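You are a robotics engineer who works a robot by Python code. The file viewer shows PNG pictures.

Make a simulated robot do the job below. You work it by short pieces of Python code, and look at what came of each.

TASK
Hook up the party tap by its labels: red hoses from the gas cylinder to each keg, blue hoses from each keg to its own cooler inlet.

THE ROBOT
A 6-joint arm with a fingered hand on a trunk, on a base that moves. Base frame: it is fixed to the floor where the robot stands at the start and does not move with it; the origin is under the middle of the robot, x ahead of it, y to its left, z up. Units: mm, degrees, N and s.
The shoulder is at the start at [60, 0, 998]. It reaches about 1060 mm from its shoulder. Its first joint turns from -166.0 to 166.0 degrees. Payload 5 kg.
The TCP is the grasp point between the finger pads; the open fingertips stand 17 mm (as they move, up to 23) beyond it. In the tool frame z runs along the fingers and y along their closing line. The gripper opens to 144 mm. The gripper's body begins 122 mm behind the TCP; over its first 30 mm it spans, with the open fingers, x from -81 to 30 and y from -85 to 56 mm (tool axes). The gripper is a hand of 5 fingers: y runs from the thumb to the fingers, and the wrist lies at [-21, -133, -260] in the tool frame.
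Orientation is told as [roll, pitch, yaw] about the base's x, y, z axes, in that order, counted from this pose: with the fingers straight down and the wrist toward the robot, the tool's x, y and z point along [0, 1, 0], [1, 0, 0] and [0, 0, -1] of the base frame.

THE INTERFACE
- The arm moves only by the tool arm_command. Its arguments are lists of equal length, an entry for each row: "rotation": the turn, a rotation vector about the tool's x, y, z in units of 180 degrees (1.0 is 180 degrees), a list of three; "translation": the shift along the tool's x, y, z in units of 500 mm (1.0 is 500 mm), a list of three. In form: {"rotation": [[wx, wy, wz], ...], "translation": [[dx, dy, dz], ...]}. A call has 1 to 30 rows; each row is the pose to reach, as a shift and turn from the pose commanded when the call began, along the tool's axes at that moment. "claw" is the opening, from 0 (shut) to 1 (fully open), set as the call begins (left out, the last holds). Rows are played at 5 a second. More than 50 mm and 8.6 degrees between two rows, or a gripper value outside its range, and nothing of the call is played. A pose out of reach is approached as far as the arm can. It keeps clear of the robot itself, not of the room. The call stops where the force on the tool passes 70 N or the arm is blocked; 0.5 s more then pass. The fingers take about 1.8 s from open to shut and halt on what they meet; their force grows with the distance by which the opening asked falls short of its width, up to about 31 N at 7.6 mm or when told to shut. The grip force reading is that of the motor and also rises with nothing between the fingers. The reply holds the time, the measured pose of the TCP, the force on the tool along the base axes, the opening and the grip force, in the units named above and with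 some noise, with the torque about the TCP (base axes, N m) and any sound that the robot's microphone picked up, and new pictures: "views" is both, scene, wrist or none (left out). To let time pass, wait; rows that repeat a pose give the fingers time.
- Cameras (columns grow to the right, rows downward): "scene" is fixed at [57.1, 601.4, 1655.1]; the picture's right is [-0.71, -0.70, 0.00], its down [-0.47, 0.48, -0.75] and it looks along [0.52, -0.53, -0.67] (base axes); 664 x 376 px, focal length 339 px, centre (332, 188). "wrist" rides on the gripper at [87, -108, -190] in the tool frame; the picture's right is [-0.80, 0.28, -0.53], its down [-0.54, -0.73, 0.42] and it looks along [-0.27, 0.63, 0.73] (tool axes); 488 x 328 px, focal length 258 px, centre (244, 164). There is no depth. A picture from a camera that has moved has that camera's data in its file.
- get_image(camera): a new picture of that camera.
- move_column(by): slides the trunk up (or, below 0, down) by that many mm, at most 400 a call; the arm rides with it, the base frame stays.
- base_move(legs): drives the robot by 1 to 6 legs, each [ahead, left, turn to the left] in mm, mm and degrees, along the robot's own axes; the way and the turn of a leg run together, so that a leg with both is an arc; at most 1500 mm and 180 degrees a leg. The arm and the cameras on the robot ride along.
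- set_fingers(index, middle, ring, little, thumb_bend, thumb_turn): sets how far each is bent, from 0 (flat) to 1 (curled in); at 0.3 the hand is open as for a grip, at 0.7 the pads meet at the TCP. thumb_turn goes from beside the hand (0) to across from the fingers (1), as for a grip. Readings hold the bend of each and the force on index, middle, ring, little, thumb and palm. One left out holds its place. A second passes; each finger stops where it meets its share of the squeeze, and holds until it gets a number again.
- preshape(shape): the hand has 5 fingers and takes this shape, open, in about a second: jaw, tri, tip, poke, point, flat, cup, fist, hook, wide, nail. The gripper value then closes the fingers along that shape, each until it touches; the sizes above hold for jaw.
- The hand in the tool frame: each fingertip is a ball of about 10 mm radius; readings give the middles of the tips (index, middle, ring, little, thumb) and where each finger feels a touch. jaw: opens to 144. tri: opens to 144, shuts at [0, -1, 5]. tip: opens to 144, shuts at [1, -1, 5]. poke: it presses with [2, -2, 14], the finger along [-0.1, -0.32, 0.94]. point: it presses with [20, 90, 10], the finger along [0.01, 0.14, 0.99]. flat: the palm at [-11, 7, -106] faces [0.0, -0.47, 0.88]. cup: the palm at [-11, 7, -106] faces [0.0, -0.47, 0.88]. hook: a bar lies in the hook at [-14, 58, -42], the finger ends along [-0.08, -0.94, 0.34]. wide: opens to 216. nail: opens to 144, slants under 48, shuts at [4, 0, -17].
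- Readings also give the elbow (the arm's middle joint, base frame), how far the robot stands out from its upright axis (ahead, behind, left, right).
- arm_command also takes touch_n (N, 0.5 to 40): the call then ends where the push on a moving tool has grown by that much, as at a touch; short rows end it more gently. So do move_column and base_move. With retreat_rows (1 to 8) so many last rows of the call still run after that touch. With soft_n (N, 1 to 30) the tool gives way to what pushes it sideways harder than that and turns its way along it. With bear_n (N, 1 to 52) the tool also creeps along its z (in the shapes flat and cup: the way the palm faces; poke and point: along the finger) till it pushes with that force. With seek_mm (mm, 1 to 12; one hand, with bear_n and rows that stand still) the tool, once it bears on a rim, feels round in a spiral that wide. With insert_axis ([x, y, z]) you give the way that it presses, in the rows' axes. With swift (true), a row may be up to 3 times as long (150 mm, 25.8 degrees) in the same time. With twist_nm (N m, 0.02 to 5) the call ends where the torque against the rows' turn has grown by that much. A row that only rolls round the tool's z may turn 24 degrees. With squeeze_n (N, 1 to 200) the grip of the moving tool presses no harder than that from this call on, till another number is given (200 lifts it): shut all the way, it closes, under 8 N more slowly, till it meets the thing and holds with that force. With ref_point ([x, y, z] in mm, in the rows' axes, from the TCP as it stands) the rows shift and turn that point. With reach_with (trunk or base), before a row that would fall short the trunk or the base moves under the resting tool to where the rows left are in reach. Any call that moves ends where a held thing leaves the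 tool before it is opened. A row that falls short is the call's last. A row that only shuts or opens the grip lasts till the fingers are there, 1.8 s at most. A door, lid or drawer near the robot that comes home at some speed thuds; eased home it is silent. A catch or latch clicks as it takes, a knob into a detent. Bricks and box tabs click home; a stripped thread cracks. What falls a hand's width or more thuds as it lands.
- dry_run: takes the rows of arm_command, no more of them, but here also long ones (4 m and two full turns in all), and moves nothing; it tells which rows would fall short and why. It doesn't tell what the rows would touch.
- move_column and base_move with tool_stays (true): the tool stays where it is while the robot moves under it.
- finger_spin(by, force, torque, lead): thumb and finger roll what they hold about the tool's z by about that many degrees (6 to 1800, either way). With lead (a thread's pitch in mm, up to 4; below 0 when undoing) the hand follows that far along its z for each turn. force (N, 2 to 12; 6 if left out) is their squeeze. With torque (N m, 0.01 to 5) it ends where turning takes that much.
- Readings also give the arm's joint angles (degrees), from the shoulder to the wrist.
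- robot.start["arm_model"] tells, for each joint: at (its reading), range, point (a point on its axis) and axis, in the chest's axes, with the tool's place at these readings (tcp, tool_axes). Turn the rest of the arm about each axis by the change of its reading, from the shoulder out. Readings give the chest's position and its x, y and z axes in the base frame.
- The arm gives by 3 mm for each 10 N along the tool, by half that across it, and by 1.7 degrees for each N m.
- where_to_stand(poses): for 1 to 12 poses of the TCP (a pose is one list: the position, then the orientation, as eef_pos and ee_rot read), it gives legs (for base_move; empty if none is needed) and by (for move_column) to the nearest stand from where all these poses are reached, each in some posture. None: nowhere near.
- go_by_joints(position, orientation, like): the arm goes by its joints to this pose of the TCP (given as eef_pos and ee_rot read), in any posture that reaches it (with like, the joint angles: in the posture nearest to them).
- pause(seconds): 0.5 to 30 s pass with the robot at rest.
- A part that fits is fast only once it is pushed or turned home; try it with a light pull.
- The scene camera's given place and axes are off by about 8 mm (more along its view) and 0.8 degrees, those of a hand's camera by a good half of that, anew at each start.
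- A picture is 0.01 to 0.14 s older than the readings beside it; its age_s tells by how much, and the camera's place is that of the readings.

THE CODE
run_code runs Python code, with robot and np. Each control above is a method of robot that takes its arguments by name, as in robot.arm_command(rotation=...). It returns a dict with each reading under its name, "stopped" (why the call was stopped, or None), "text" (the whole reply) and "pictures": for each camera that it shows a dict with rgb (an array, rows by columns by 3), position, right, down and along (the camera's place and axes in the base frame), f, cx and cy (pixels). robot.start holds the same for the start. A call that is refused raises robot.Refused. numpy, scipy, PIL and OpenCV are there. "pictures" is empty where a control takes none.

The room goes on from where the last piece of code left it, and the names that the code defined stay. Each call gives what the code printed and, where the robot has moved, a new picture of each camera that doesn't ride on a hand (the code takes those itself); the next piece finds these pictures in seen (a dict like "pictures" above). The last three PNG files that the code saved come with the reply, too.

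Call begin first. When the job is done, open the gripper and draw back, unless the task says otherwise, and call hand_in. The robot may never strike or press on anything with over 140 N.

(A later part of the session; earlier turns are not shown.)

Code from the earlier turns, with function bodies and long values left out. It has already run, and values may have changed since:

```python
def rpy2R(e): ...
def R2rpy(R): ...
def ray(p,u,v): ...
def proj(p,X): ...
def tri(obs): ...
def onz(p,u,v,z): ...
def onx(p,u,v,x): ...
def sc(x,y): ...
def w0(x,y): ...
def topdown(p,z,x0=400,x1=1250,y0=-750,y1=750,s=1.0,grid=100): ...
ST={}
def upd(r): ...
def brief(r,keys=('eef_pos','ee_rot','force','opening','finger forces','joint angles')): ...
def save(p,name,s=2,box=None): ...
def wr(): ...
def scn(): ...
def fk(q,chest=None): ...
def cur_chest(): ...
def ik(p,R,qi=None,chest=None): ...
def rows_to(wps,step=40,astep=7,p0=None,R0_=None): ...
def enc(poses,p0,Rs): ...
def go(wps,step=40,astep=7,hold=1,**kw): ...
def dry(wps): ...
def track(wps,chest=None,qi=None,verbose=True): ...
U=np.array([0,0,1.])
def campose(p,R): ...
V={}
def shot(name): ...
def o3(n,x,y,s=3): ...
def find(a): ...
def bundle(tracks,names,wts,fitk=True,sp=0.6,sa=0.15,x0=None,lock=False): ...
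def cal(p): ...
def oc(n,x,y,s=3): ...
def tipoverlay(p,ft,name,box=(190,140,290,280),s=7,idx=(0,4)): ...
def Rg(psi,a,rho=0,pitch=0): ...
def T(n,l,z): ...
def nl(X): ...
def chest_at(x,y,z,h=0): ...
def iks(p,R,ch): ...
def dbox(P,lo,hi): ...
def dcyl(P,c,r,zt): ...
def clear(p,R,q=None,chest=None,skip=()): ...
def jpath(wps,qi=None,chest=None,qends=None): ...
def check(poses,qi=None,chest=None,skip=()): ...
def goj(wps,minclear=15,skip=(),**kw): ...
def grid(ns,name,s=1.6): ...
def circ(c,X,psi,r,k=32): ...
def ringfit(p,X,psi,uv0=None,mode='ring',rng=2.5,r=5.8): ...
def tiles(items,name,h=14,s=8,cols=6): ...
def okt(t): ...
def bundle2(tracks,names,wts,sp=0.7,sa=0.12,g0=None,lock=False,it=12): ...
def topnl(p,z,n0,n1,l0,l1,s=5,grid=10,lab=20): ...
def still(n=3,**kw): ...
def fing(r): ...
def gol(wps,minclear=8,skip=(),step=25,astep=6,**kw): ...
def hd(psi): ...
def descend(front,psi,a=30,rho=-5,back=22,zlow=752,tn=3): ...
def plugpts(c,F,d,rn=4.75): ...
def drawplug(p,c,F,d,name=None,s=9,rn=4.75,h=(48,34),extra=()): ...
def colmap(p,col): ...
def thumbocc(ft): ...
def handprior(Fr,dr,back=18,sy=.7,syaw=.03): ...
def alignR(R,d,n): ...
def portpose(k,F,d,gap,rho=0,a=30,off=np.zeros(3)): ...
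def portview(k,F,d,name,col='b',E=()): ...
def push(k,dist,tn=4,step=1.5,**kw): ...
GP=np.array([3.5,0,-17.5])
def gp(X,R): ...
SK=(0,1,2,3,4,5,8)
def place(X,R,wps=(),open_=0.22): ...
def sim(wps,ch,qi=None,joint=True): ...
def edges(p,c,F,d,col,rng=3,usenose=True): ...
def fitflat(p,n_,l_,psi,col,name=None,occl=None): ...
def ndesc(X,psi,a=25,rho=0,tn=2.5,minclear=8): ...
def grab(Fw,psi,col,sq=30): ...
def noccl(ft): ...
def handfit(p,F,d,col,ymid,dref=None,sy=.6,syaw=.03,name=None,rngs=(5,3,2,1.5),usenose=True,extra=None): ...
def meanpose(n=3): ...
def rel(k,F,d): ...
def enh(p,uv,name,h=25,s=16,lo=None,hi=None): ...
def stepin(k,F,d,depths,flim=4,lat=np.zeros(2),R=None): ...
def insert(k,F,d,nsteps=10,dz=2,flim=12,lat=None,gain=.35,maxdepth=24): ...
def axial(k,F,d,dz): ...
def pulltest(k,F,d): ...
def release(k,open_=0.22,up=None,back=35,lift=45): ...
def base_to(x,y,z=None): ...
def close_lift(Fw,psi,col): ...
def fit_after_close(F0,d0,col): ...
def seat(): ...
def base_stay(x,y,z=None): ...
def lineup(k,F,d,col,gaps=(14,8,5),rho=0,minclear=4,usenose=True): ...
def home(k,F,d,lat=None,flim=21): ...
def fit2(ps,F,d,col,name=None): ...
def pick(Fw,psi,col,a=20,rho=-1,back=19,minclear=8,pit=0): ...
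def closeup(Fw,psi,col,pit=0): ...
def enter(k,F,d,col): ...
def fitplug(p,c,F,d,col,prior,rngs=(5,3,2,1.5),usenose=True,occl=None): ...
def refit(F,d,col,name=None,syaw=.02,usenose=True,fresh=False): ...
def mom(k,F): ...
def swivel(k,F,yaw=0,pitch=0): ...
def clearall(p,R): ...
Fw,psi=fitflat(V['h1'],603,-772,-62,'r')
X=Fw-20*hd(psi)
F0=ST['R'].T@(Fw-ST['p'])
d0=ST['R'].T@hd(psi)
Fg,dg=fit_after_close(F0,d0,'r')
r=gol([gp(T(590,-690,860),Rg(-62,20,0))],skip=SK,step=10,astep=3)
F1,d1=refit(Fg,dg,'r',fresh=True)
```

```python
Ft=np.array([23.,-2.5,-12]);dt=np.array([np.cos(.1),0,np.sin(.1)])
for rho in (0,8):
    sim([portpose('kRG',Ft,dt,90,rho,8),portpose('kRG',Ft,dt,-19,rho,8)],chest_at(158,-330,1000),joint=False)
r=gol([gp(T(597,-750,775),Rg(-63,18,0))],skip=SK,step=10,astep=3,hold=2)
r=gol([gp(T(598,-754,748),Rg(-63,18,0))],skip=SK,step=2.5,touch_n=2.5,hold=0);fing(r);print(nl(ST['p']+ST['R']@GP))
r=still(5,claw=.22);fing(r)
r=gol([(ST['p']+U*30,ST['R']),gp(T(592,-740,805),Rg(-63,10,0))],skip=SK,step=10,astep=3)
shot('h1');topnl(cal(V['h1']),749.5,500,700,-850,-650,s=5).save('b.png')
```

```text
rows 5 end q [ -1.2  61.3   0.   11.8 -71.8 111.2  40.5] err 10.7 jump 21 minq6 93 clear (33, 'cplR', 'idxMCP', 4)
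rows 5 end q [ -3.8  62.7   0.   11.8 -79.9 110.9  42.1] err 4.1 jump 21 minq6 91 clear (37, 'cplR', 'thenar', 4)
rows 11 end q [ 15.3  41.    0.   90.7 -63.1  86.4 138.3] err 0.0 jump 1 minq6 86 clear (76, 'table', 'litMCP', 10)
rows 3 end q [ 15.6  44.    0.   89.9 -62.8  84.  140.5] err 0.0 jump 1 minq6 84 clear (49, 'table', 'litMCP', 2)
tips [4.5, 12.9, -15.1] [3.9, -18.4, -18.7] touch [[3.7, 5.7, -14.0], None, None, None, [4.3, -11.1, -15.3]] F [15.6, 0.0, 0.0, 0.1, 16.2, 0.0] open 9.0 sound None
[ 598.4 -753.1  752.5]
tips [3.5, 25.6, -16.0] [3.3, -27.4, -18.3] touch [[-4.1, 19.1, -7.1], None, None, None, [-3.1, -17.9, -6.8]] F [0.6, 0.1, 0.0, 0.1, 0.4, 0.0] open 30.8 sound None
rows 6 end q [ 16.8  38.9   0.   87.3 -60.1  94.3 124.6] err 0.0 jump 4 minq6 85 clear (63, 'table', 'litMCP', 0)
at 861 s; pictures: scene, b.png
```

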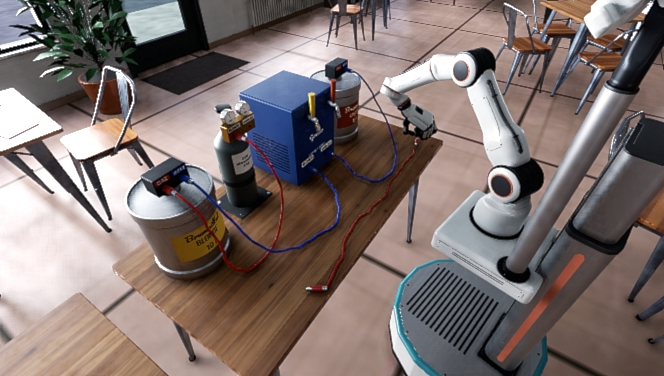

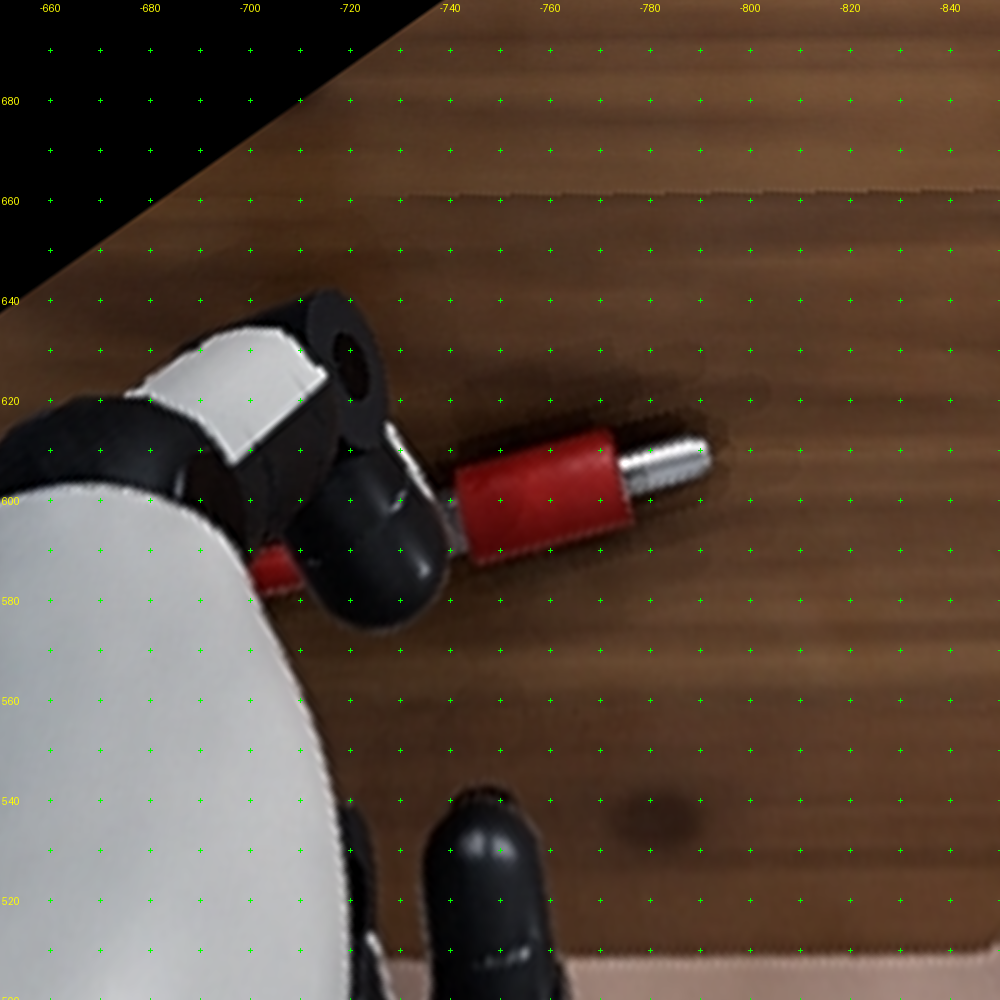

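```python
def deeppick(Fw,psi,col,a=12,rho=0,back=20,sq=10,minclear=8):
    r=ndesc(Fw-back*hd(psi),psi-2,a=a,rho=rho,minclear=minclear)
    r=seat();assert max(r['finger forces'][0],r['finger forces'][4])>.6
    r=still(10,claw=0,squeeze_n=2.5);fing(r);print(r['mean force'])
    for i in range(4):
        r=seat()
        if r['mean force'][2]>5: break
    r=still(5,claw=0,squeeze_n=sq);fing(r);print(r['mean force'],nl(ST['p']+ST['R']@GP))
    shot('gr');F0=ST['R'].T@(Fw-ST['p']);d0=ST['R'].T@hd(psi)
    F,d=fit_after_close(F0,d0,col)
    r=gol([(ST['p']+U*25,ST['R'])],skip=SK,step=5,minclear=0);fing(r)
    return refit(F,d,col,'b.png',fresh=True)
Fw,psi=fitflat(V['h1'],604,-774,-66,'r')
Fg,dg=deeppick(Fw,psi,'r')
```

```text
front [ 604.9 -774.4  749.5] psi -65.2 89
rows 3 end q [ 17.5  44.2   0.   82.9 -60.1  94.5 128.9] err 0.0 jump 2 minq6 94 clear (88, 'table', 'litMCP', 2)
rows 4 end q [ 17.5  47.2   0.   82.8 -59.1  91.3 131.8] err 0.0 jump 1 minq6 91 clear (56, 'table', 'litMCP', 3)
tips [3.5, 25.6, -16.0] [3.1, -26.9, -17.7] touch [None, None, None, None, [-2.5, -19.6, -7.5]] F [0.1, 0.1, 0.1, 0.1, 0.5, 0.0] open 32.7 sound None
at [ 599.5 -755.4  751.7] want [ 599.8 -755.   746. ] stopped in row 12: the force on the tool changed by as much as was asked; the commanded pose now lies on the row's line, as far along as the tool got
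tips [3.5, 25.6, -16.0] [3.1, -26.9, -17.7] touch [[-2.7, 19.0, -7.3], None, None, None, [-2.0, -18.9, -6.1]] F [1.5, 0.0, 0.0, 0.0, 1.9, 0.0] open 31.5 sound None
[0.52, 0.53, 2.75] [ 599.  -755.2  752.1]
tips [4.6, 15.2, -15.5] [2.6, -19.9, -18.2] touch [[3.2, 7.1, -13.6], None, None, None, [1.2, -11.4, -12.3]] F [2.9, 0.0, 0.0, 0.0, 4.3, 0.1] open 12.9 sound None
[0.12, 0.19, 2.34]
tips [4.6, 15.2, -15.5] [2.6, -19.9, -18.2] touch [[1.8, 7.4, -13.0], None, None, None, [1.4, -11.2, -12.1]] F [3.6, 0.0, 0.1, 0.1, 5.8, 0.0] open 13.0 sound None
[0.86, 0.66, 3.91] [ 599.4 -755.4  751.3]
tips [4.6, 15.2, -15.5] [2.6, -19.9, -18.2] touch [[1.1, 8.2, -11.7], None, None, None, [0.0, -10.7, -11.2]] F [4.5, 0.0, 0.0, 0.0, 7.0, 0.0] open 13.5 sound None
[0.94, 0.5, 6.47] [ 598.8 -754.4  750.7]
tips [5.0, 14.4, -16.4] [4.5, -18.4, -18.7] touch [[4.3, 7.0, -13.7], None, None, None, [2.2, -10.8, -14.9]] F [9.7, 0.0, 0.0, 0.0, 12.5, 0.1] open 12.6 sound None
[0.92, 0.62, 5.6] [ 598.7 -754.3  750.2]
F [ 24.8  -2.7 -11.4] d [97.3 -3.1 22.8] tilt 13.2 yaw -1.8 at grip [  6.3  -2.1 -15.7] tip [42.3 -3.3 -7.3] 57
rows 3 end q [ 17.4  44.2   0.   83.4 -60.   93.9 129.7] err 0.0 jump 1 minq6 92 clear (68, 'table', 'litMCP', 0)
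tips [5.0, 14.4, -16.4] [3.1, -19.3, -18.2] touch [[4.2, 8.2, -15.2], None, None, None, [3.8, -9.3, -16.3]] F [4.5, 0.1, 0.1, 0.1, 4.5, 0.0] open 11.2 sound None
priors y -1.3 yaw -3.2 F [24.2 -2.  -8.1] d [98.9 -4.3 14.3] tilt 8.2 yaw -2.5 at grip [  5.4  -1.2 -10.8] tip [42.  -2.8 -5.5] 57
at 873 s; pictures: scene, a.png, b.png
```

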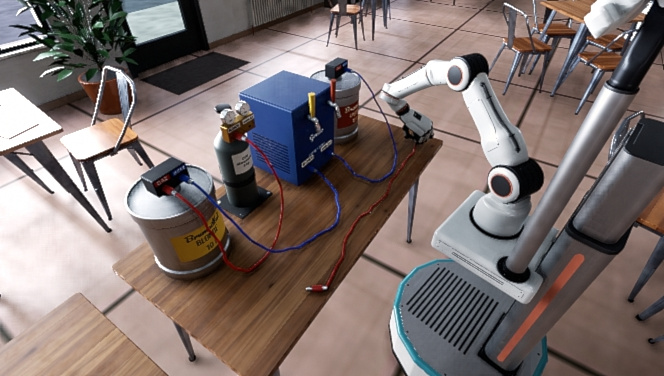

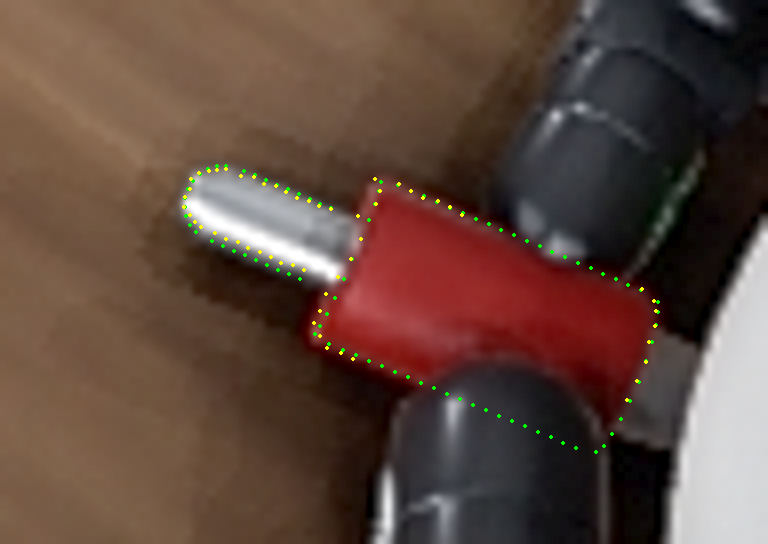

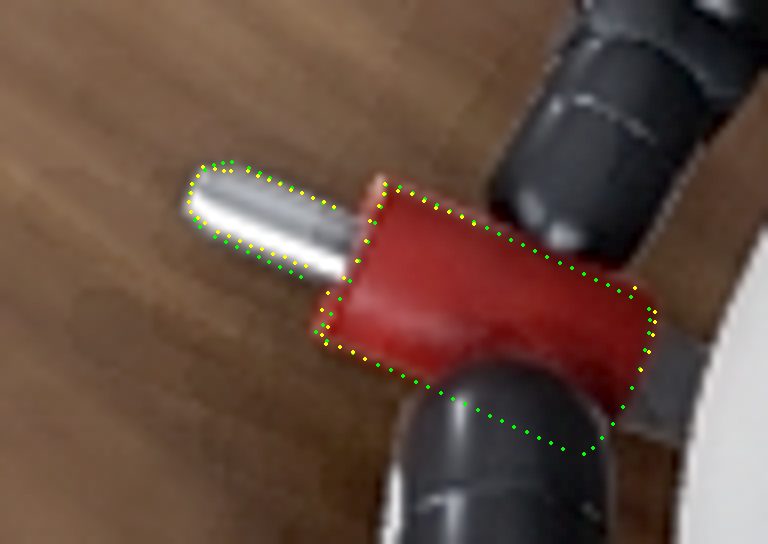

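```python
for sq in (15,20,25,30):
    r=still(4,claw=0,squeeze_n=sq);fing(r)
    if r['opening']<9.8: break
Fg,dg=refit(Fg,dg,'r','b.png',fresh=False)
for bx,by,bz in [(158,-330,1100),(185,-400,1100),(185,-400,1050)]:
  for rho in (0,8):
    sim([portpose('kRG',Ft,dt,90,rho,8),portpose('kRG',Ft,dt,-19,rho,8)],chest_at(bx,by,bz),joint=False)
```

```text
tips [5.0, 14.4, -16.4] [4.6, -18.9, -17.6] touch [[3.9, 5.6, -15.4], None, None, None, [4.4, -10.8, -17.3]] F [6.5, 0.0, 0.0, 0.1, 6.6, 0.0] open 10.4 sound None
tips [3.3, 13.6, -15.7] [4.6, -18.9, -17.6] touch [[3.9, 7.2, -14.9], None, None, None, [4.2, -9.7, -17.3]] F [8.4, 0.0, 0.0, 0.1, 8.4, 0.0] open 10.2 sound None
tips [4.7, 14.1, -15.8] [4.6, -18.9, -17.6] touch [[4.3, 5.7, -15.2], None, None, None, [3.9, -11.2, -16.6]] F [10.6, 0.0, 0.0, 0.1, 10.9, 0.1] open 9.9 sound None
tips [5.0, 14.2, -14.8] [4.6, -18.9, -17.6] touch [[3.9, 6.2, -15.5], None, None, None, [4.3, -9.4, -16.8]] F [11.7, 0.0, 0.0, 0.0, 11.9, 0.0] open 9.8 sound None
priors y -1.5 yaw -1.6 F [24.6 -1.7 -8.2] d [98.9 -1.4 15. ] tilt 8.6 yaw -0.8 at grip [  5.8  -1.4 -11.1] tip [42.3 -2.  -5.5] 57
rows 5 end q [ -1.2  57.    0.   33.1 -65.1  95.6  57.2] err 0.0 jump 13 minq6 80 clear (33, 'cplR', 'idxMCP', 4)
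rows 5 end q [ -3.7  54.8   0.   39.8 -72.7  92.5  64.4] err 0.0 jump 11 minq6 80 clear (37, 'cplR', 'thenar', 4)
rows 5 end q [ -6.9  49.4   0.   46.3 -65.7  94.2  65.9] err 0.0 jump 9 minq6 82 clear (33, 'cplR', 'idxMCP', 4)
rows 5 end q [ -9.6  49.3   0.   49.4 -74.2  94.2  70.9] err 0.0 jump 9 minq6 84 clear (37, 'cplR', 'thenar', 4)
rows 5 end q [ -6.9  50.4   0.   37.6 -68.6 102.4  57.6] err 0.0 jump 11 minq6 88 clear (33, 'cplR', 'idxMCP', 4)
rows 5 end q [ -9.6  49.3   0.   42.4 -76.3 100.7  63. ] err 0.0 jump 10 minq6 90 clear (37, 'cplR', 'thenar', 4)
at 877 s; pictures: scene, b.png
```

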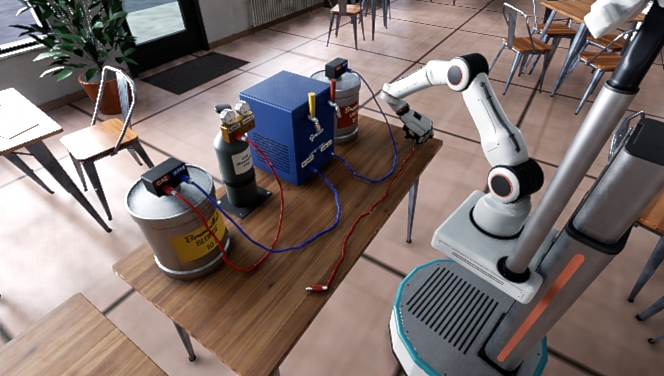

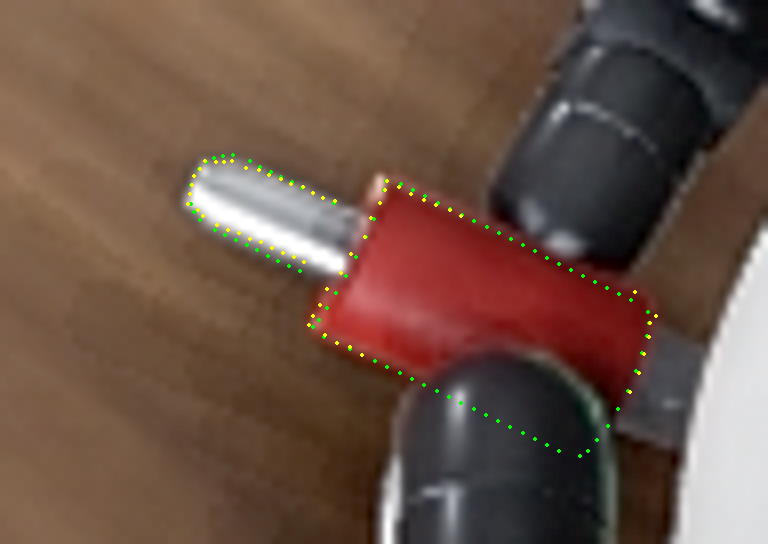

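```python
R_=ST['R'].copy()
r=gol([(ST['p']-U*28,R_)],skip=SK,step=2.5,touch_n=2,hold=0,minclear=0);fing(r)
r=still(4,claw=.16);fing(r)
r=gol([(ST['p']-U*5,R_)],skip=SK,step=1,touch_n=1.5,hold=0,minclear=0);fing(r);p0=ST['p'].copy();print('nails down at',nl(p0+R_@GP))
for h in (3,5.5):
    r=go([(p0+U*h,R_)],step=2,hold=2)
    r=still(8,claw=0,squeeze_n=30);print('h',h,nl(ST['p']+R_@GP));fing(r)
    r=go([(ST['p']+U*6,R_)],step=2,hold=4);fing(r)
    if r['opening']>3: F_,d_=refit(Fg,dg,'r','a.png' if h==3 else 'b.png',fresh=True)
    r=go([(p0+U*(h+1),R_)],step=2,hold=1)
    r=still(4,claw=.16)
```

```text
rows 3 end q [ 17.5  47.    0.   83.2 -59.1  91.  132.3] err 0.0 jump 1 minq6 91 clear (55, 'table', 'litMCP', 2)
tips [3.8, 13.3, -16.0] [3.3, -18.4, -17.3] touch [[3.8, 7.0, -14.4], None, None, None, [4.2, -10.5, -16.9]] F [15.2, 0.0, 0.0, 0.0, 15.8, 0.0] open 9.8 sound None
tips [4.1, 21.9, -16.6] [2.6, -25.9, -18.3] touch None F [0.1, 0.1, 0.0, 0.0, 0.2, 0.0] open 26.2 sound None
rows 1 end q [ 17.5  46.8   0.   83.5 -59.1  91.  132.3] err 0.0 jump 1 minq6 91 clear (56, 'table', 'litMCP', 0)
tips [4.1, 15.6, -17.6] [3.2, -17.5, -19.6] touch [[3.6, 7.7, -17.6], None, None, None, [3.1, -9.1, -18.1]] F [2.0, 0.0, 0.0, 0.1, 1.9, 0.0] open 21.5 sound None
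nails down at [ 597.8 -753.7  751.4]
h 3 [ 597.4 -754.7  755.6]
tips [3.8, 14.2, -16.4] [3.3, -16.2, -18.4] touch [[3.9, 6.8, -11.5], None, None, None, [1.4, -7.3, -11.3]] F [28.9, 0.1, 0.0, 0.0, 27.3, 0.1] open 8.6 sound None
tips [3.8, 14.2, -16.4] [5.9, -14.5, -18.2] touch [[5.3, 7.4, -12.1], None, None, None, [2.8, -7.9, -12.1]] F [24.1, 0.0, 0.0, 0.0, 23.0, 0.0] open 8.6 sound None
priors y 0.0 yaw 3.5 F [25.3  1.5 -7. ] d [98.4  7.3 16.3] tilt 9.4 yaw 4.2 at grip [  6.6   0.1 -10.1] tip [43.   2.8 -4.1] 56
h 5.5 [ 599.  -754.7  756. ]
tips [6.6, 13.0, -15.6] [3.9, -15.3, -18.5] touch [[1.4, 6.7, -9.7], None, None, None, [3.9, -8.6, -10.6]] F [24.4, 0.1, 0.0, 0.0, 24.1, 0.1] open 8.8 sound None
tips [7.4, 12.9, -15.5] [3.9, -15.3, -18.5] touch [[7.9, 6.2, -10.4], None, None, None, [9.3, -9.0, -9.7]] F [24.9, 0.0, 0.0, 0.1, 24.1, 0.1] open 6.9 sound None
priors y -1.1 yaw -5.8 F [27.  -2.8 -7.8] d [99.3 -9.2  7.4] tilt 4.3 yaw -5.3 at grip [ 8.1 -1.  -9.2] tip [44.9 -4.4 -6.5] 53
at 899 s; pictures: scene, a.png, b.png
```

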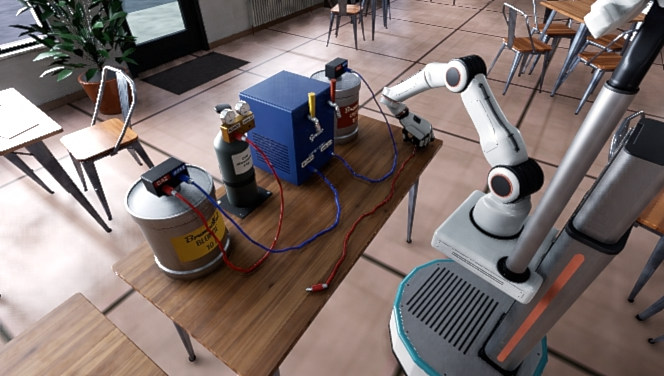

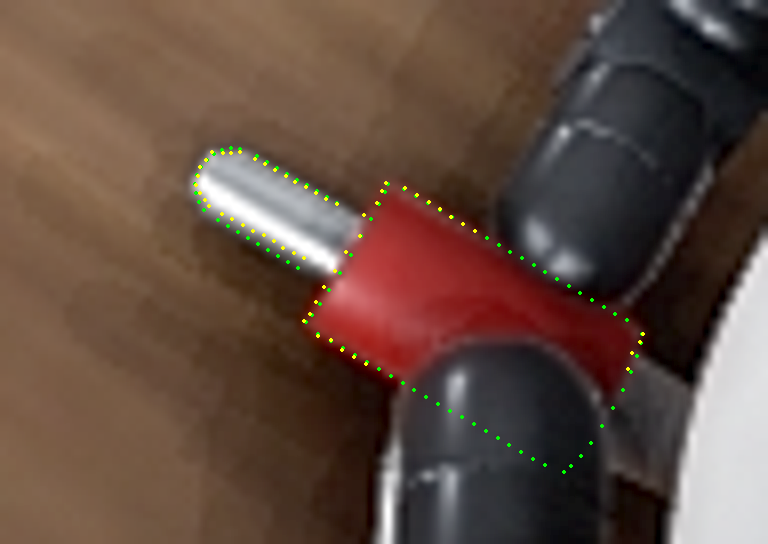

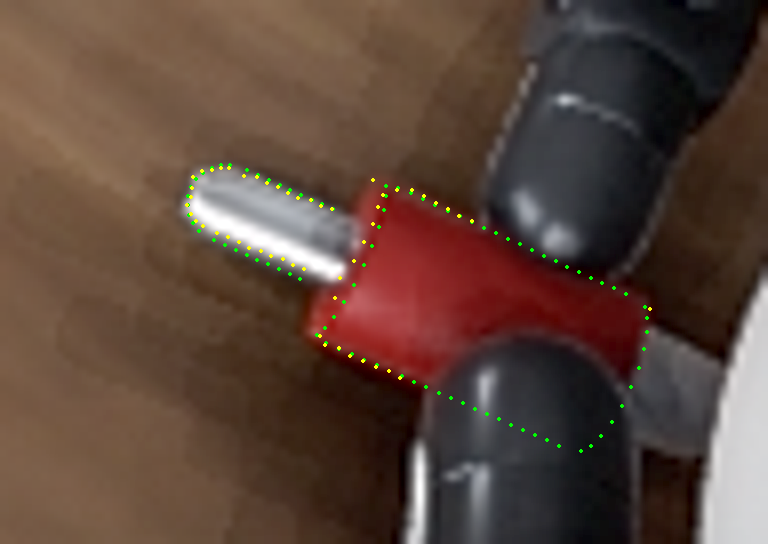

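```python
r=go([(p0+U*2,R_)],step=2,hold=1)
r=still(4,claw=.22);fing(r)
r=gol([(ST['p']+U*30,ST['R']),gp(T(592,-740,805),Rg(-63,10,0))],skip=SK,step=10,astep=3)
shot('h1');topnl(cal(V['h1']),749.5,500,700,-850,-650,s=5).save('b.png')
Fw,psi=fitflat(V['h1'],604,-776,-66,'r',name='a.png')
```

```text
tips [2.3, 26.2, -15.5] [3.1, -27.6, -18.4] touch None F [0.0, 0.0, 0.1, 0.0, 0.0, 0.0] open 28.9 sound None
rows 6 end q [ 16.8  38.9   0.   87.3 -60.1  94.3 124.6] err 0.0 jump 2 minq6 93 clear (74, 'table', 'litMCP', 0)
front [ 603.2 -777.4  749.5] psi -65.8 91
at 903 s; pictures: scene, b.png, a.png
```

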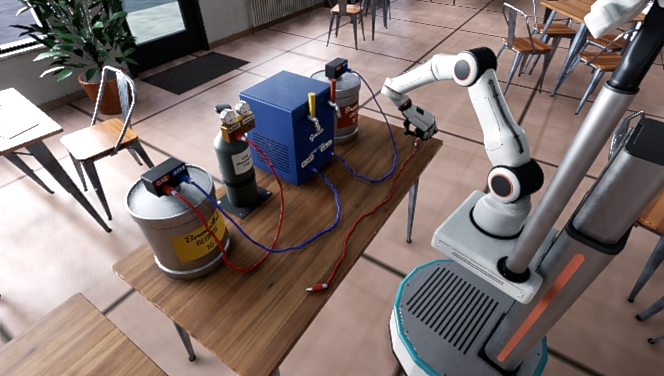

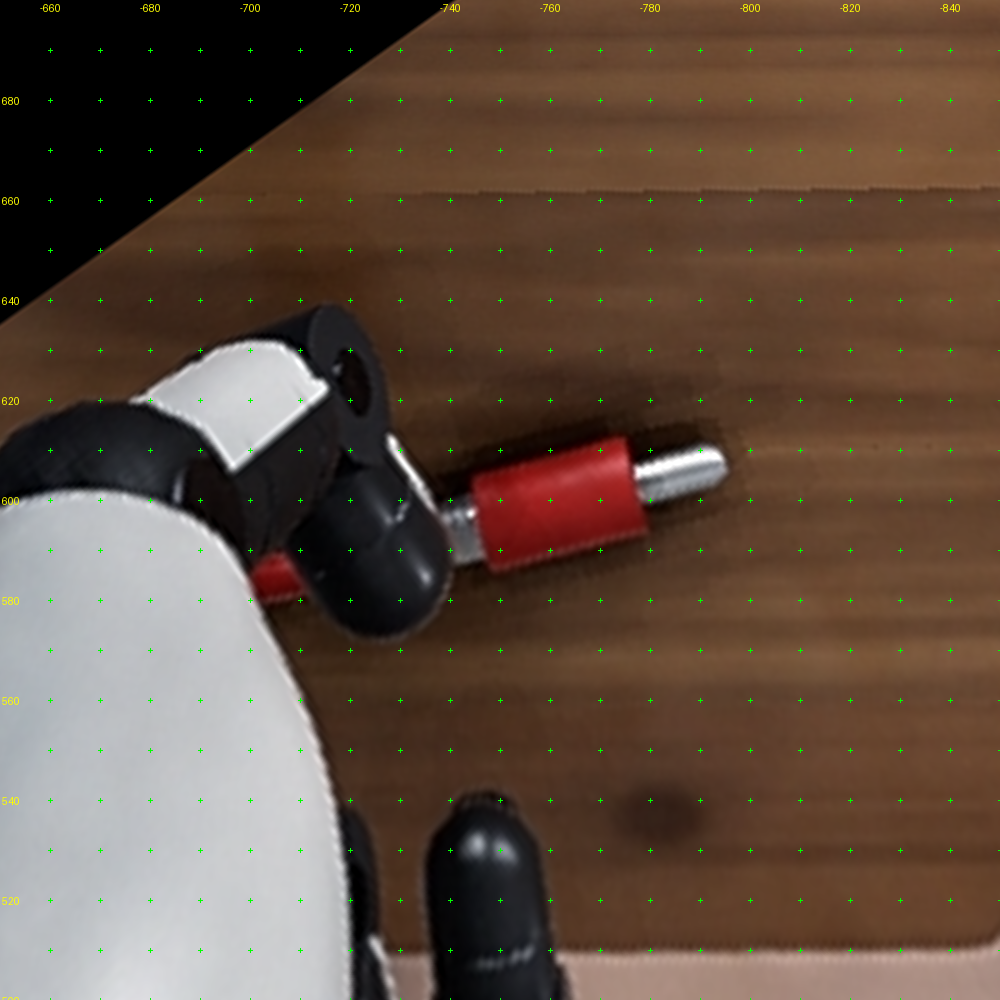

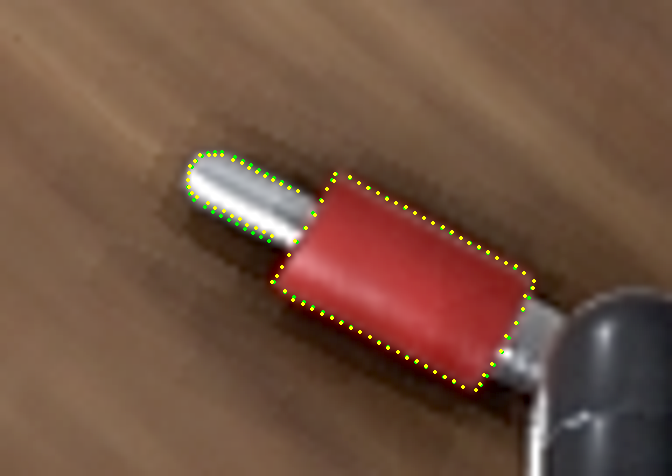

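```python
def nailpick(Fw,psi,col,a=12,rho=0,back=19,h=3,minclear=8):
    r=ndesc(Fw-back*hd(psi),psi-1,a=a,rho=rho,minclear=minclear)
    r=seat();assert max(r['finger forces'][0],r['finger forces'][4])>.6
    z0=(ST['p']+ST['R']@GP)[2];X=Fw-back*hd(psi);X[2]=z0+h
    r=go([gp(X,Rg(psi-1,a,rho))],step=2,hold=3);print('z0',z0,nl(ST['p']+ST['R']@GP))
    r=still(8,claw=0,squeeze_n=30);fing(r)
    shot('gr');F0=ST['R'].T@(Fw-ST['p']);d0=ST['R'].T@hd(psi)
    F,d=fit_after_close(F0,d0,col)
    r=gol([(ST['p']+U*25,ST['R'])],skip=SK,step=5,minclear=0);fing(r)
    return refit(F,d,col,'b.png',fresh=True)
Fg,dg=nailpick(Fw,psi,'r')
```

```text
rows 3 end q [ 17.9  44.2   0.   83.  -60.2  94.  128.6] err 0.0 jump 2 minq6 94 clear (88, 'table', 'litMCP', 2)
rows 4 end q [ 17.9  47.1   0.   82.9 -59.3  90.8 131.5] err 0.0 jump 1 minq6 91 clear (56, 'table', 'litMCP', 3)
tips [3.3, 27.2, -15.8] [3.1, -27.6, -18.4] touch [[-3.2, 20.5, -5.5], None, None, None, None] F [0.6, 0.1, 0.1, 0.0, 0.0, 0.0] open 29.6 sound None
at [ 597.2 -758.9  752.3] want [ 598.6 -759.   746. ] stopped in row 13: the force on the tool changed by as much as was asked; the commanded pose now lies on the row's line, as far along as the tool got
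tips [3.1, 25.5, -15.7] [3.1, -27.6, -18.4] touch [None, None, None, None, [-2.2, -17.3, -6.9]] F [0.0, 0.1, 0.0, 0.0, 0.8, 0.0] open 32.0 sound None
[-0.34, 0.0, 0.83] [ 598.7 -759.1  752.4]
z0 752.445888303899 [ 597.5 -758.6  753.5]
tips [4.3, 12.6, -15.7] [3.8, -17.3, -17.7] touch [[2.8, 5.6, -13.0], None, None, None, [3.2, -8.9, -13.5]] F [23.8, 0.1, 0.0, 0.1, 22.6, 0.1] open 8.6 sound None
F [21.9 -2.5 -8.9] d [97.3 -2.9 22.8] tilt 13.2 yaw -1.7 at grip [  3.4  -2.  -13.2] tip [39.4 -3.1 -4.8] 58
rows 3 end q [ 17.8  44.    0.   83.3 -60.5  94.1 128.9] err 0.0 jump 1 minq6 92 clear (72, 'table', 'litMCP', 0)
tips [4.3, 12.6, -15.7] [3.8, -17.3, -17.7] touch [[3.8, 6.9, -12.2], None, None, None, [2.9, -9.1, -14.0]] F [24.0, 0.1, 0.0, 0.1, 22.6, 0.0] open 8.6 sound None
priors y -1.5 yaw -0.8 F [21.2 -1.6 -6.8] d [97.1 -0.8 23.9] tilt 13.9 yaw -0.5 at grip [  2.7  -1.4 -11.4] tip [38.7 -1.7 -2.5] 58
at 915 s; pictures: scene, a.png, b.png
```

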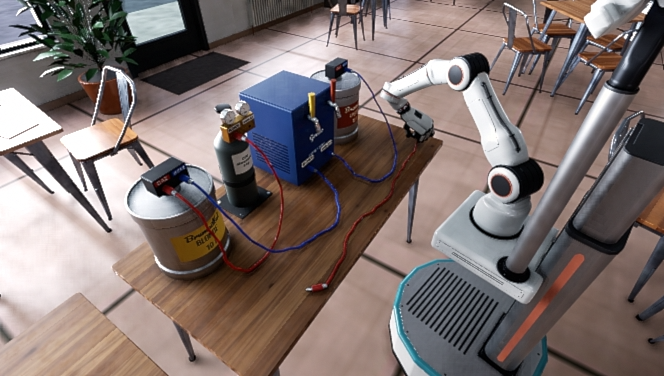

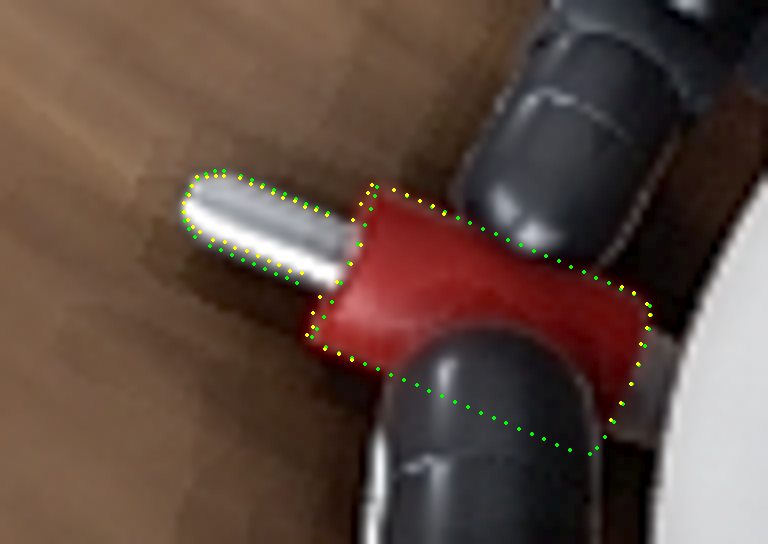

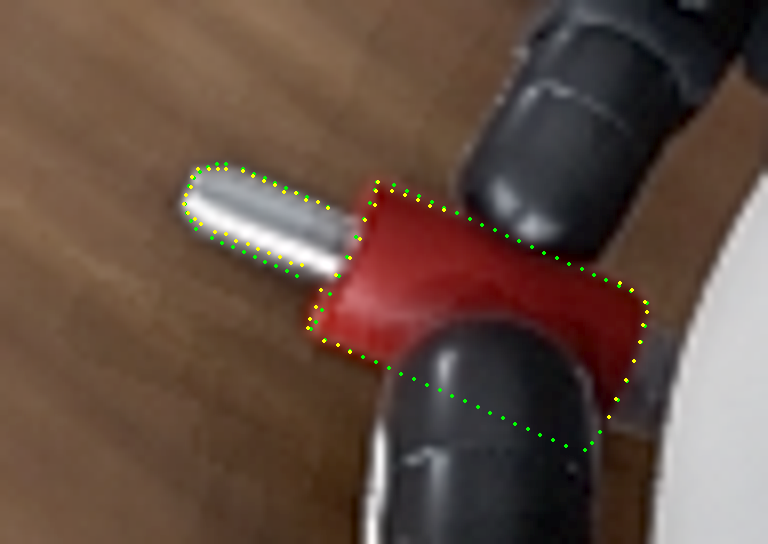

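```python
r=gol([gp(T(590,-690,860),Rg(-62,13,0))],skip=SK,step=10,astep=3);fing(r)
r=upd(robot.move_column(by=90));print(r['stopped'],r['chest position'],nl(ST['p']));fing(r)
F1,d1=refit(Fg,dg,'r',fresh=True)
assert r['opening']>7
r=gol([gp(T(635,-610,1000),Rg(-32,13,0)),gp(T(700,-580,1065),Rg(5,13,3))],skip=SK,step=10,astep=3,hold=3);fing(r);print(r['force'])
F1,d1=refit(F1,d1,'r','a.png',fresh=True)
```

```text
rows 11 end q [ 11.5  30.    0.   93.8 -61.8  98.2 126.9] err 0.0 jump 1 minq6 94 clear (96, 'table', 'litMCP', 0)
tips [4.3, 12.6, -15.7] [3.8, -17.3, -17.7] touch [[3.3, 6.0, -11.4], None, None, None, [2.8, -8.8, -13.6]] F [24.2, 0.0, 0.0, 0.0, 22.7, 0.1] open 8.6 sound None
None [159.7, -331.6, 1090.5] [ 590.3 -688.6  931.6]
tips [4.3, 12.6, -15.7] [3.8, -17.3, -17.7] touch [[2.7, 7.0, -11.7], None, None, None, [2.5, -8.7, -13.9]] F [24.3, 0.1, 0.0, 0.0, 22.6, 0.0] open 8.6 sound None
priors y -1.4 yaw -0.8 F [21.1 -1.4 -6.7] d [96.8 -0.6 25.1] tilt 14.5 yaw -0.4 at grip [  2.7  -1.3 -11.5] tip [38.6 -1.5 -2.2] 56
rows 24 end q [ -2.3   8.9   0.  107.1 -66.6  69.2  96.2] err 0.0 jump 2 minq6 69 clear (97, 'tapR', 'wrist', 8)
tips [4.3, 12.6, -15.7] [3.8, -17.3, -17.7] touch [[3.3, 5.9, -12.9], None, None, None, [2.9, -8.8, -12.9]] F [25.1, 0.0, 0.0, 0.1, 23.9, 0.0] open 8.6 sound None
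[-0.4, -0.6, -0.5]
priors y -1.7 yaw -0.8 F [21.9 -1.8 -8. ] d [99.3 -1.2 11.7] tilt 6.7 yaw -0.7 at grip [  3.1  -1.6 -10.3] tip [39.8 -2.  -5.9] 56
at 925 s; pictures: scene, a.png
```

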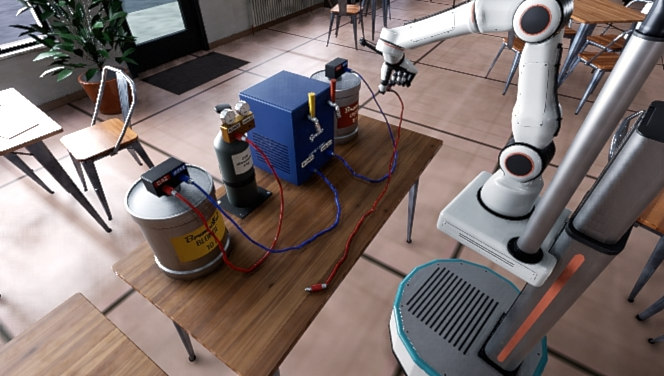

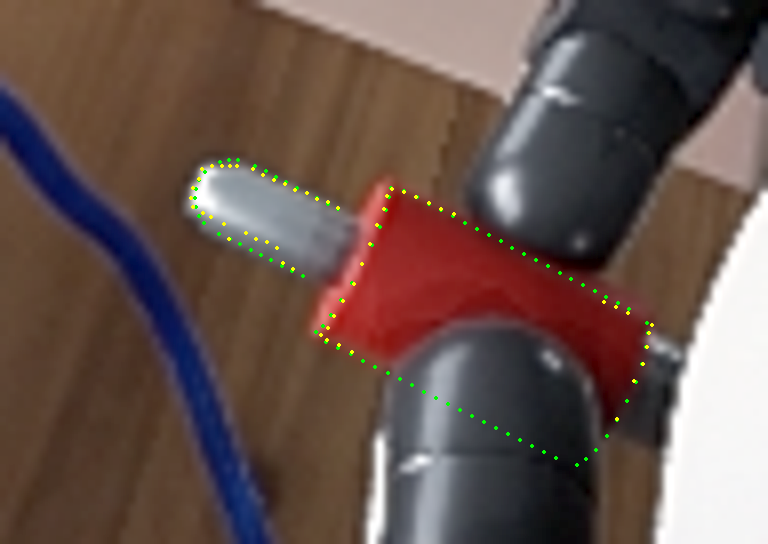

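```python
base_stay(184,-390)
r=gol([portpose('kRG',F1,d1,90,6,10)],skip=SK,step=10,astep=3,hold=3);fing(r);print(r['force'])
F1,d1=refit(F1,d1,'r','a.png');print(rel('kRG',F1,d1))
save(V['i2'],'b.png',2)
portview('kRG',F1,d1,'c.png','r')
```

```text
None [183.9, -388.8, 1090.3] [ 701.1 -579.7 1047.3]
[-9.7, 5.8, 0.0, 110.8, -68.0, 74.4, 100.0]
rows 12 end q [ -7.7  26.8   0.   83.1 -69.9  81.7  83.6] err 0.0 jump 3 minq6 75 clear (84, 'tapR', 'heel', 9)
tips [4.3, 12.6, -15.7] [3.8, -17.3, -17.7] touch [[3.6, 6.2, -12.9], None, None, None, [3.9, -9.7, -13.8]] F [25.2, 0.0, 0.0, 0.0, 24.0, 0.0] open 8.6 sound None
[0.5, -0.2, -0.5]
priors y -1.7 yaw -0.8 F [ 23.7  -2.  -11.2] d [99.5 -1.1  9.5] tilt 5.4 yaw -0.7 at grip [  4.8  -1.8 -13. ] tip [41.6 -2.2 -9.5] 56
[-86.9   0.9   3.2]
ring seen [ 98.1 135.5] pred [ 98.  134.9] score 0.48
tip rel port (n,left,up) [-86.9   0.9   3.2] axis err deg (left,up) [0.2 1.4]
at 930 s; pictures: scene, a.png, b.png, c.png
```

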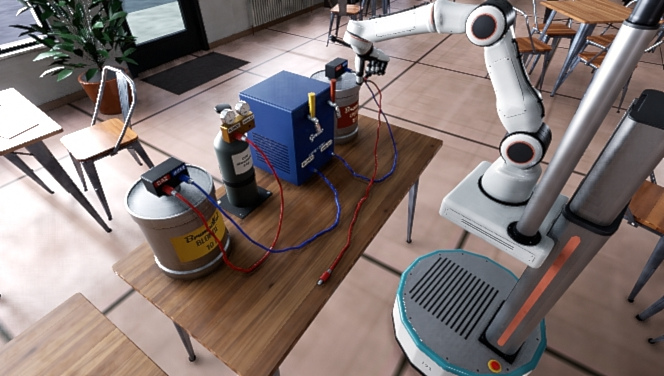

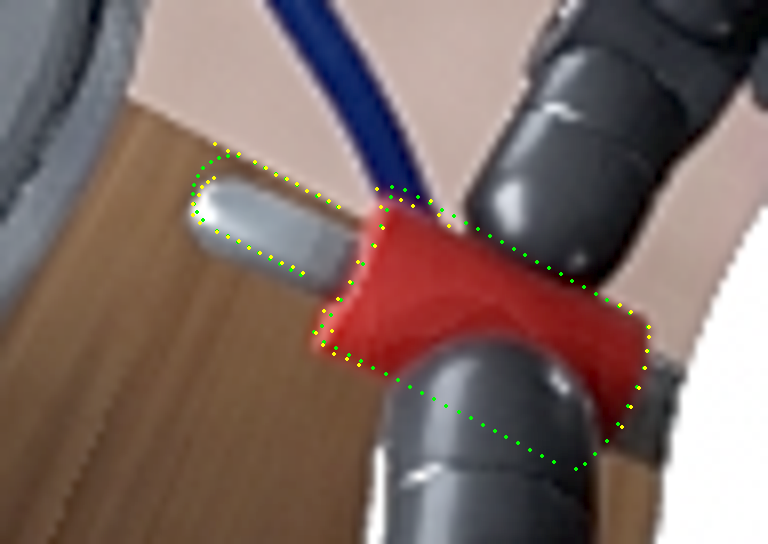

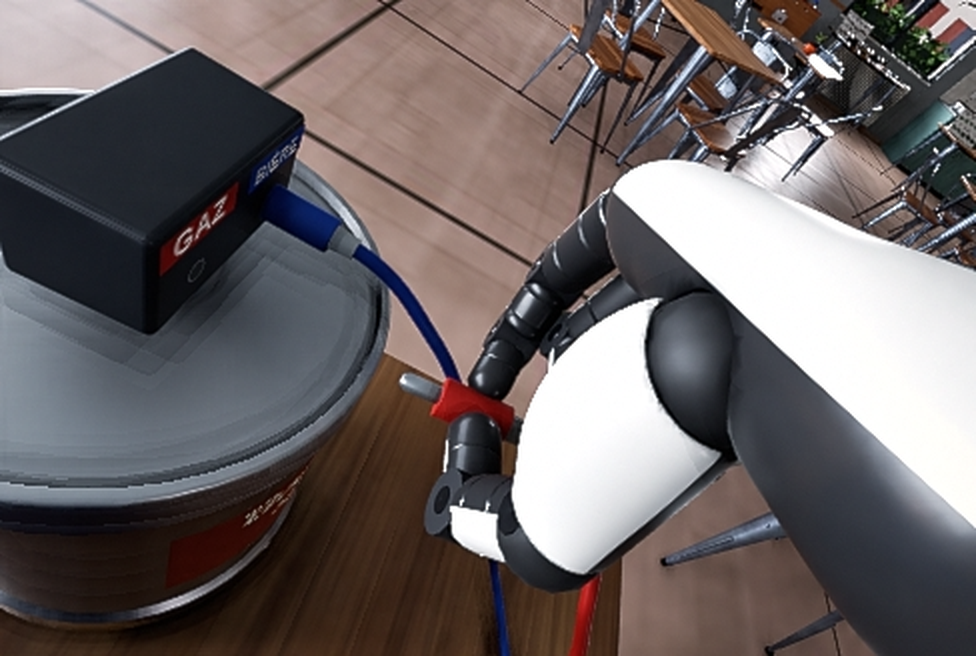

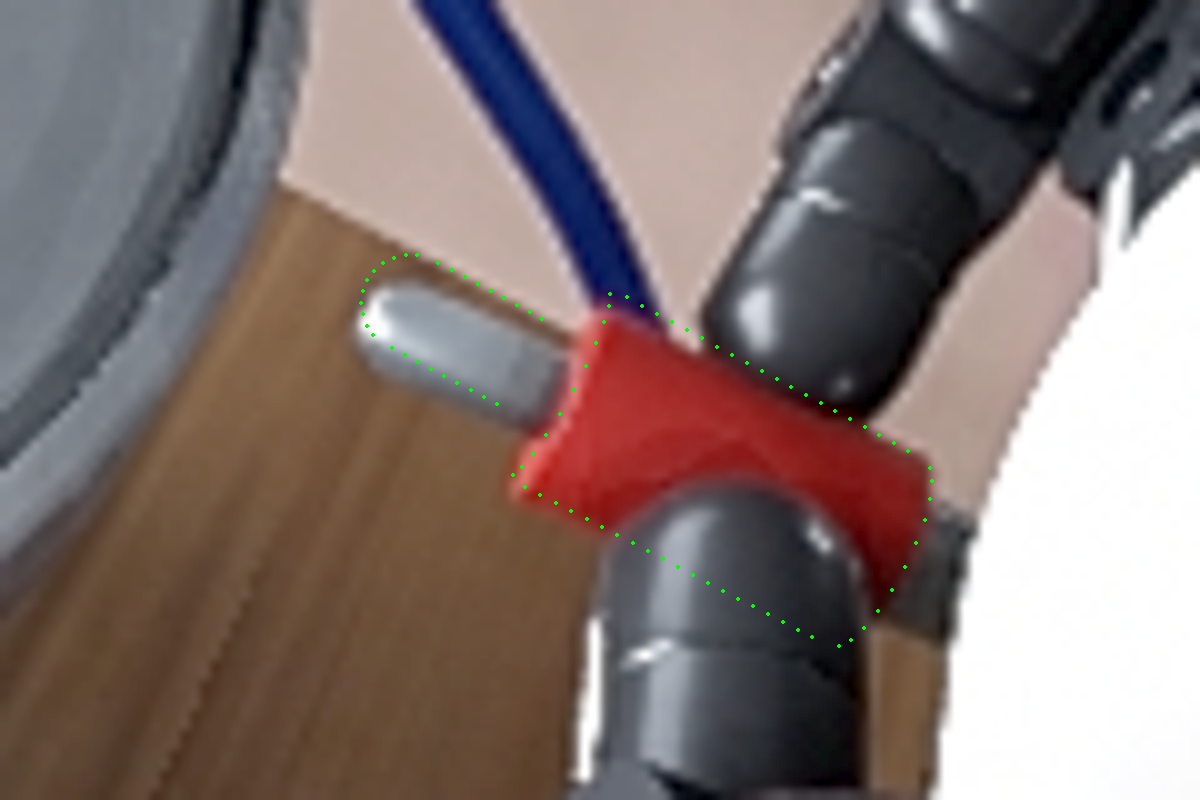

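```python
F1=np.array([21.9,-1.8,-7.8]);d1=np.array([.988,-.012,.15]);d1/=np.linalg.norm(d1)
r=gol([portpose('kRG',F1,d1,25,6,10)],skip=SK,step=8,astep=3,hold=3,touch_n=4);fing(r);print(r['force'],r['stopped'])
Fa,da=refit(F1,d1,'r','a.png');print(rel('kRG',Fa,da))
Fb,db=refit(F1,d1,'r','b.png',usenose=False);print(rel('kRG',Fb,db))
portview('kRG',Fa,da,'c.png','r')
```

```text
rows 7 end q [ -7.9  36.7   0.   67.9 -70.1  84.6  80.1] err 0.0 jump 2 minq6 82 clear (66, 'cplR', 'idxMCP', 6)
tips [4.3, 12.6, -15.7] [3.8, -17.3, -17.7] touch [[4.1, 6.1, -13.1], None, None, None, [3.1, -9.4, -12.7]] F [25.4, 0.1, 0.1, 0.0, 23.9, 0.1] open 8.6 sound None
[-0.7, -0.8, -1.1] None
priors y -1.7 yaw -0.8 F [21.9 -1.6 -8. ] d [97.8 -0.  21. ] tilt 12.1 yaw -0.0 at grip [  3.4  -1.6 -12. ] tip [39.5 -1.6 -4.2] 45
[-26.3  -1.1  -0.8]
priors y -1.7 yaw -0.8 F [22.6 -1.9 -8.2] d [98.  -1.2 20.1] tilt 11.6 yaw -0.7 at grip [  4.   -1.7 -12. ] tip [40.3 -2.1 -4.6] 28
[-25.7  -0.5  -0.4]
ring seen [167.9 175.4] pred [170.9 174.1] score 0.10
tip rel port (n,left,up) [-26.3  -1.1  -0.8] axis err deg (left,up) [-0.8 -3.6]
at 935 s; pictures: scene, a.png, b.png, c.png
```

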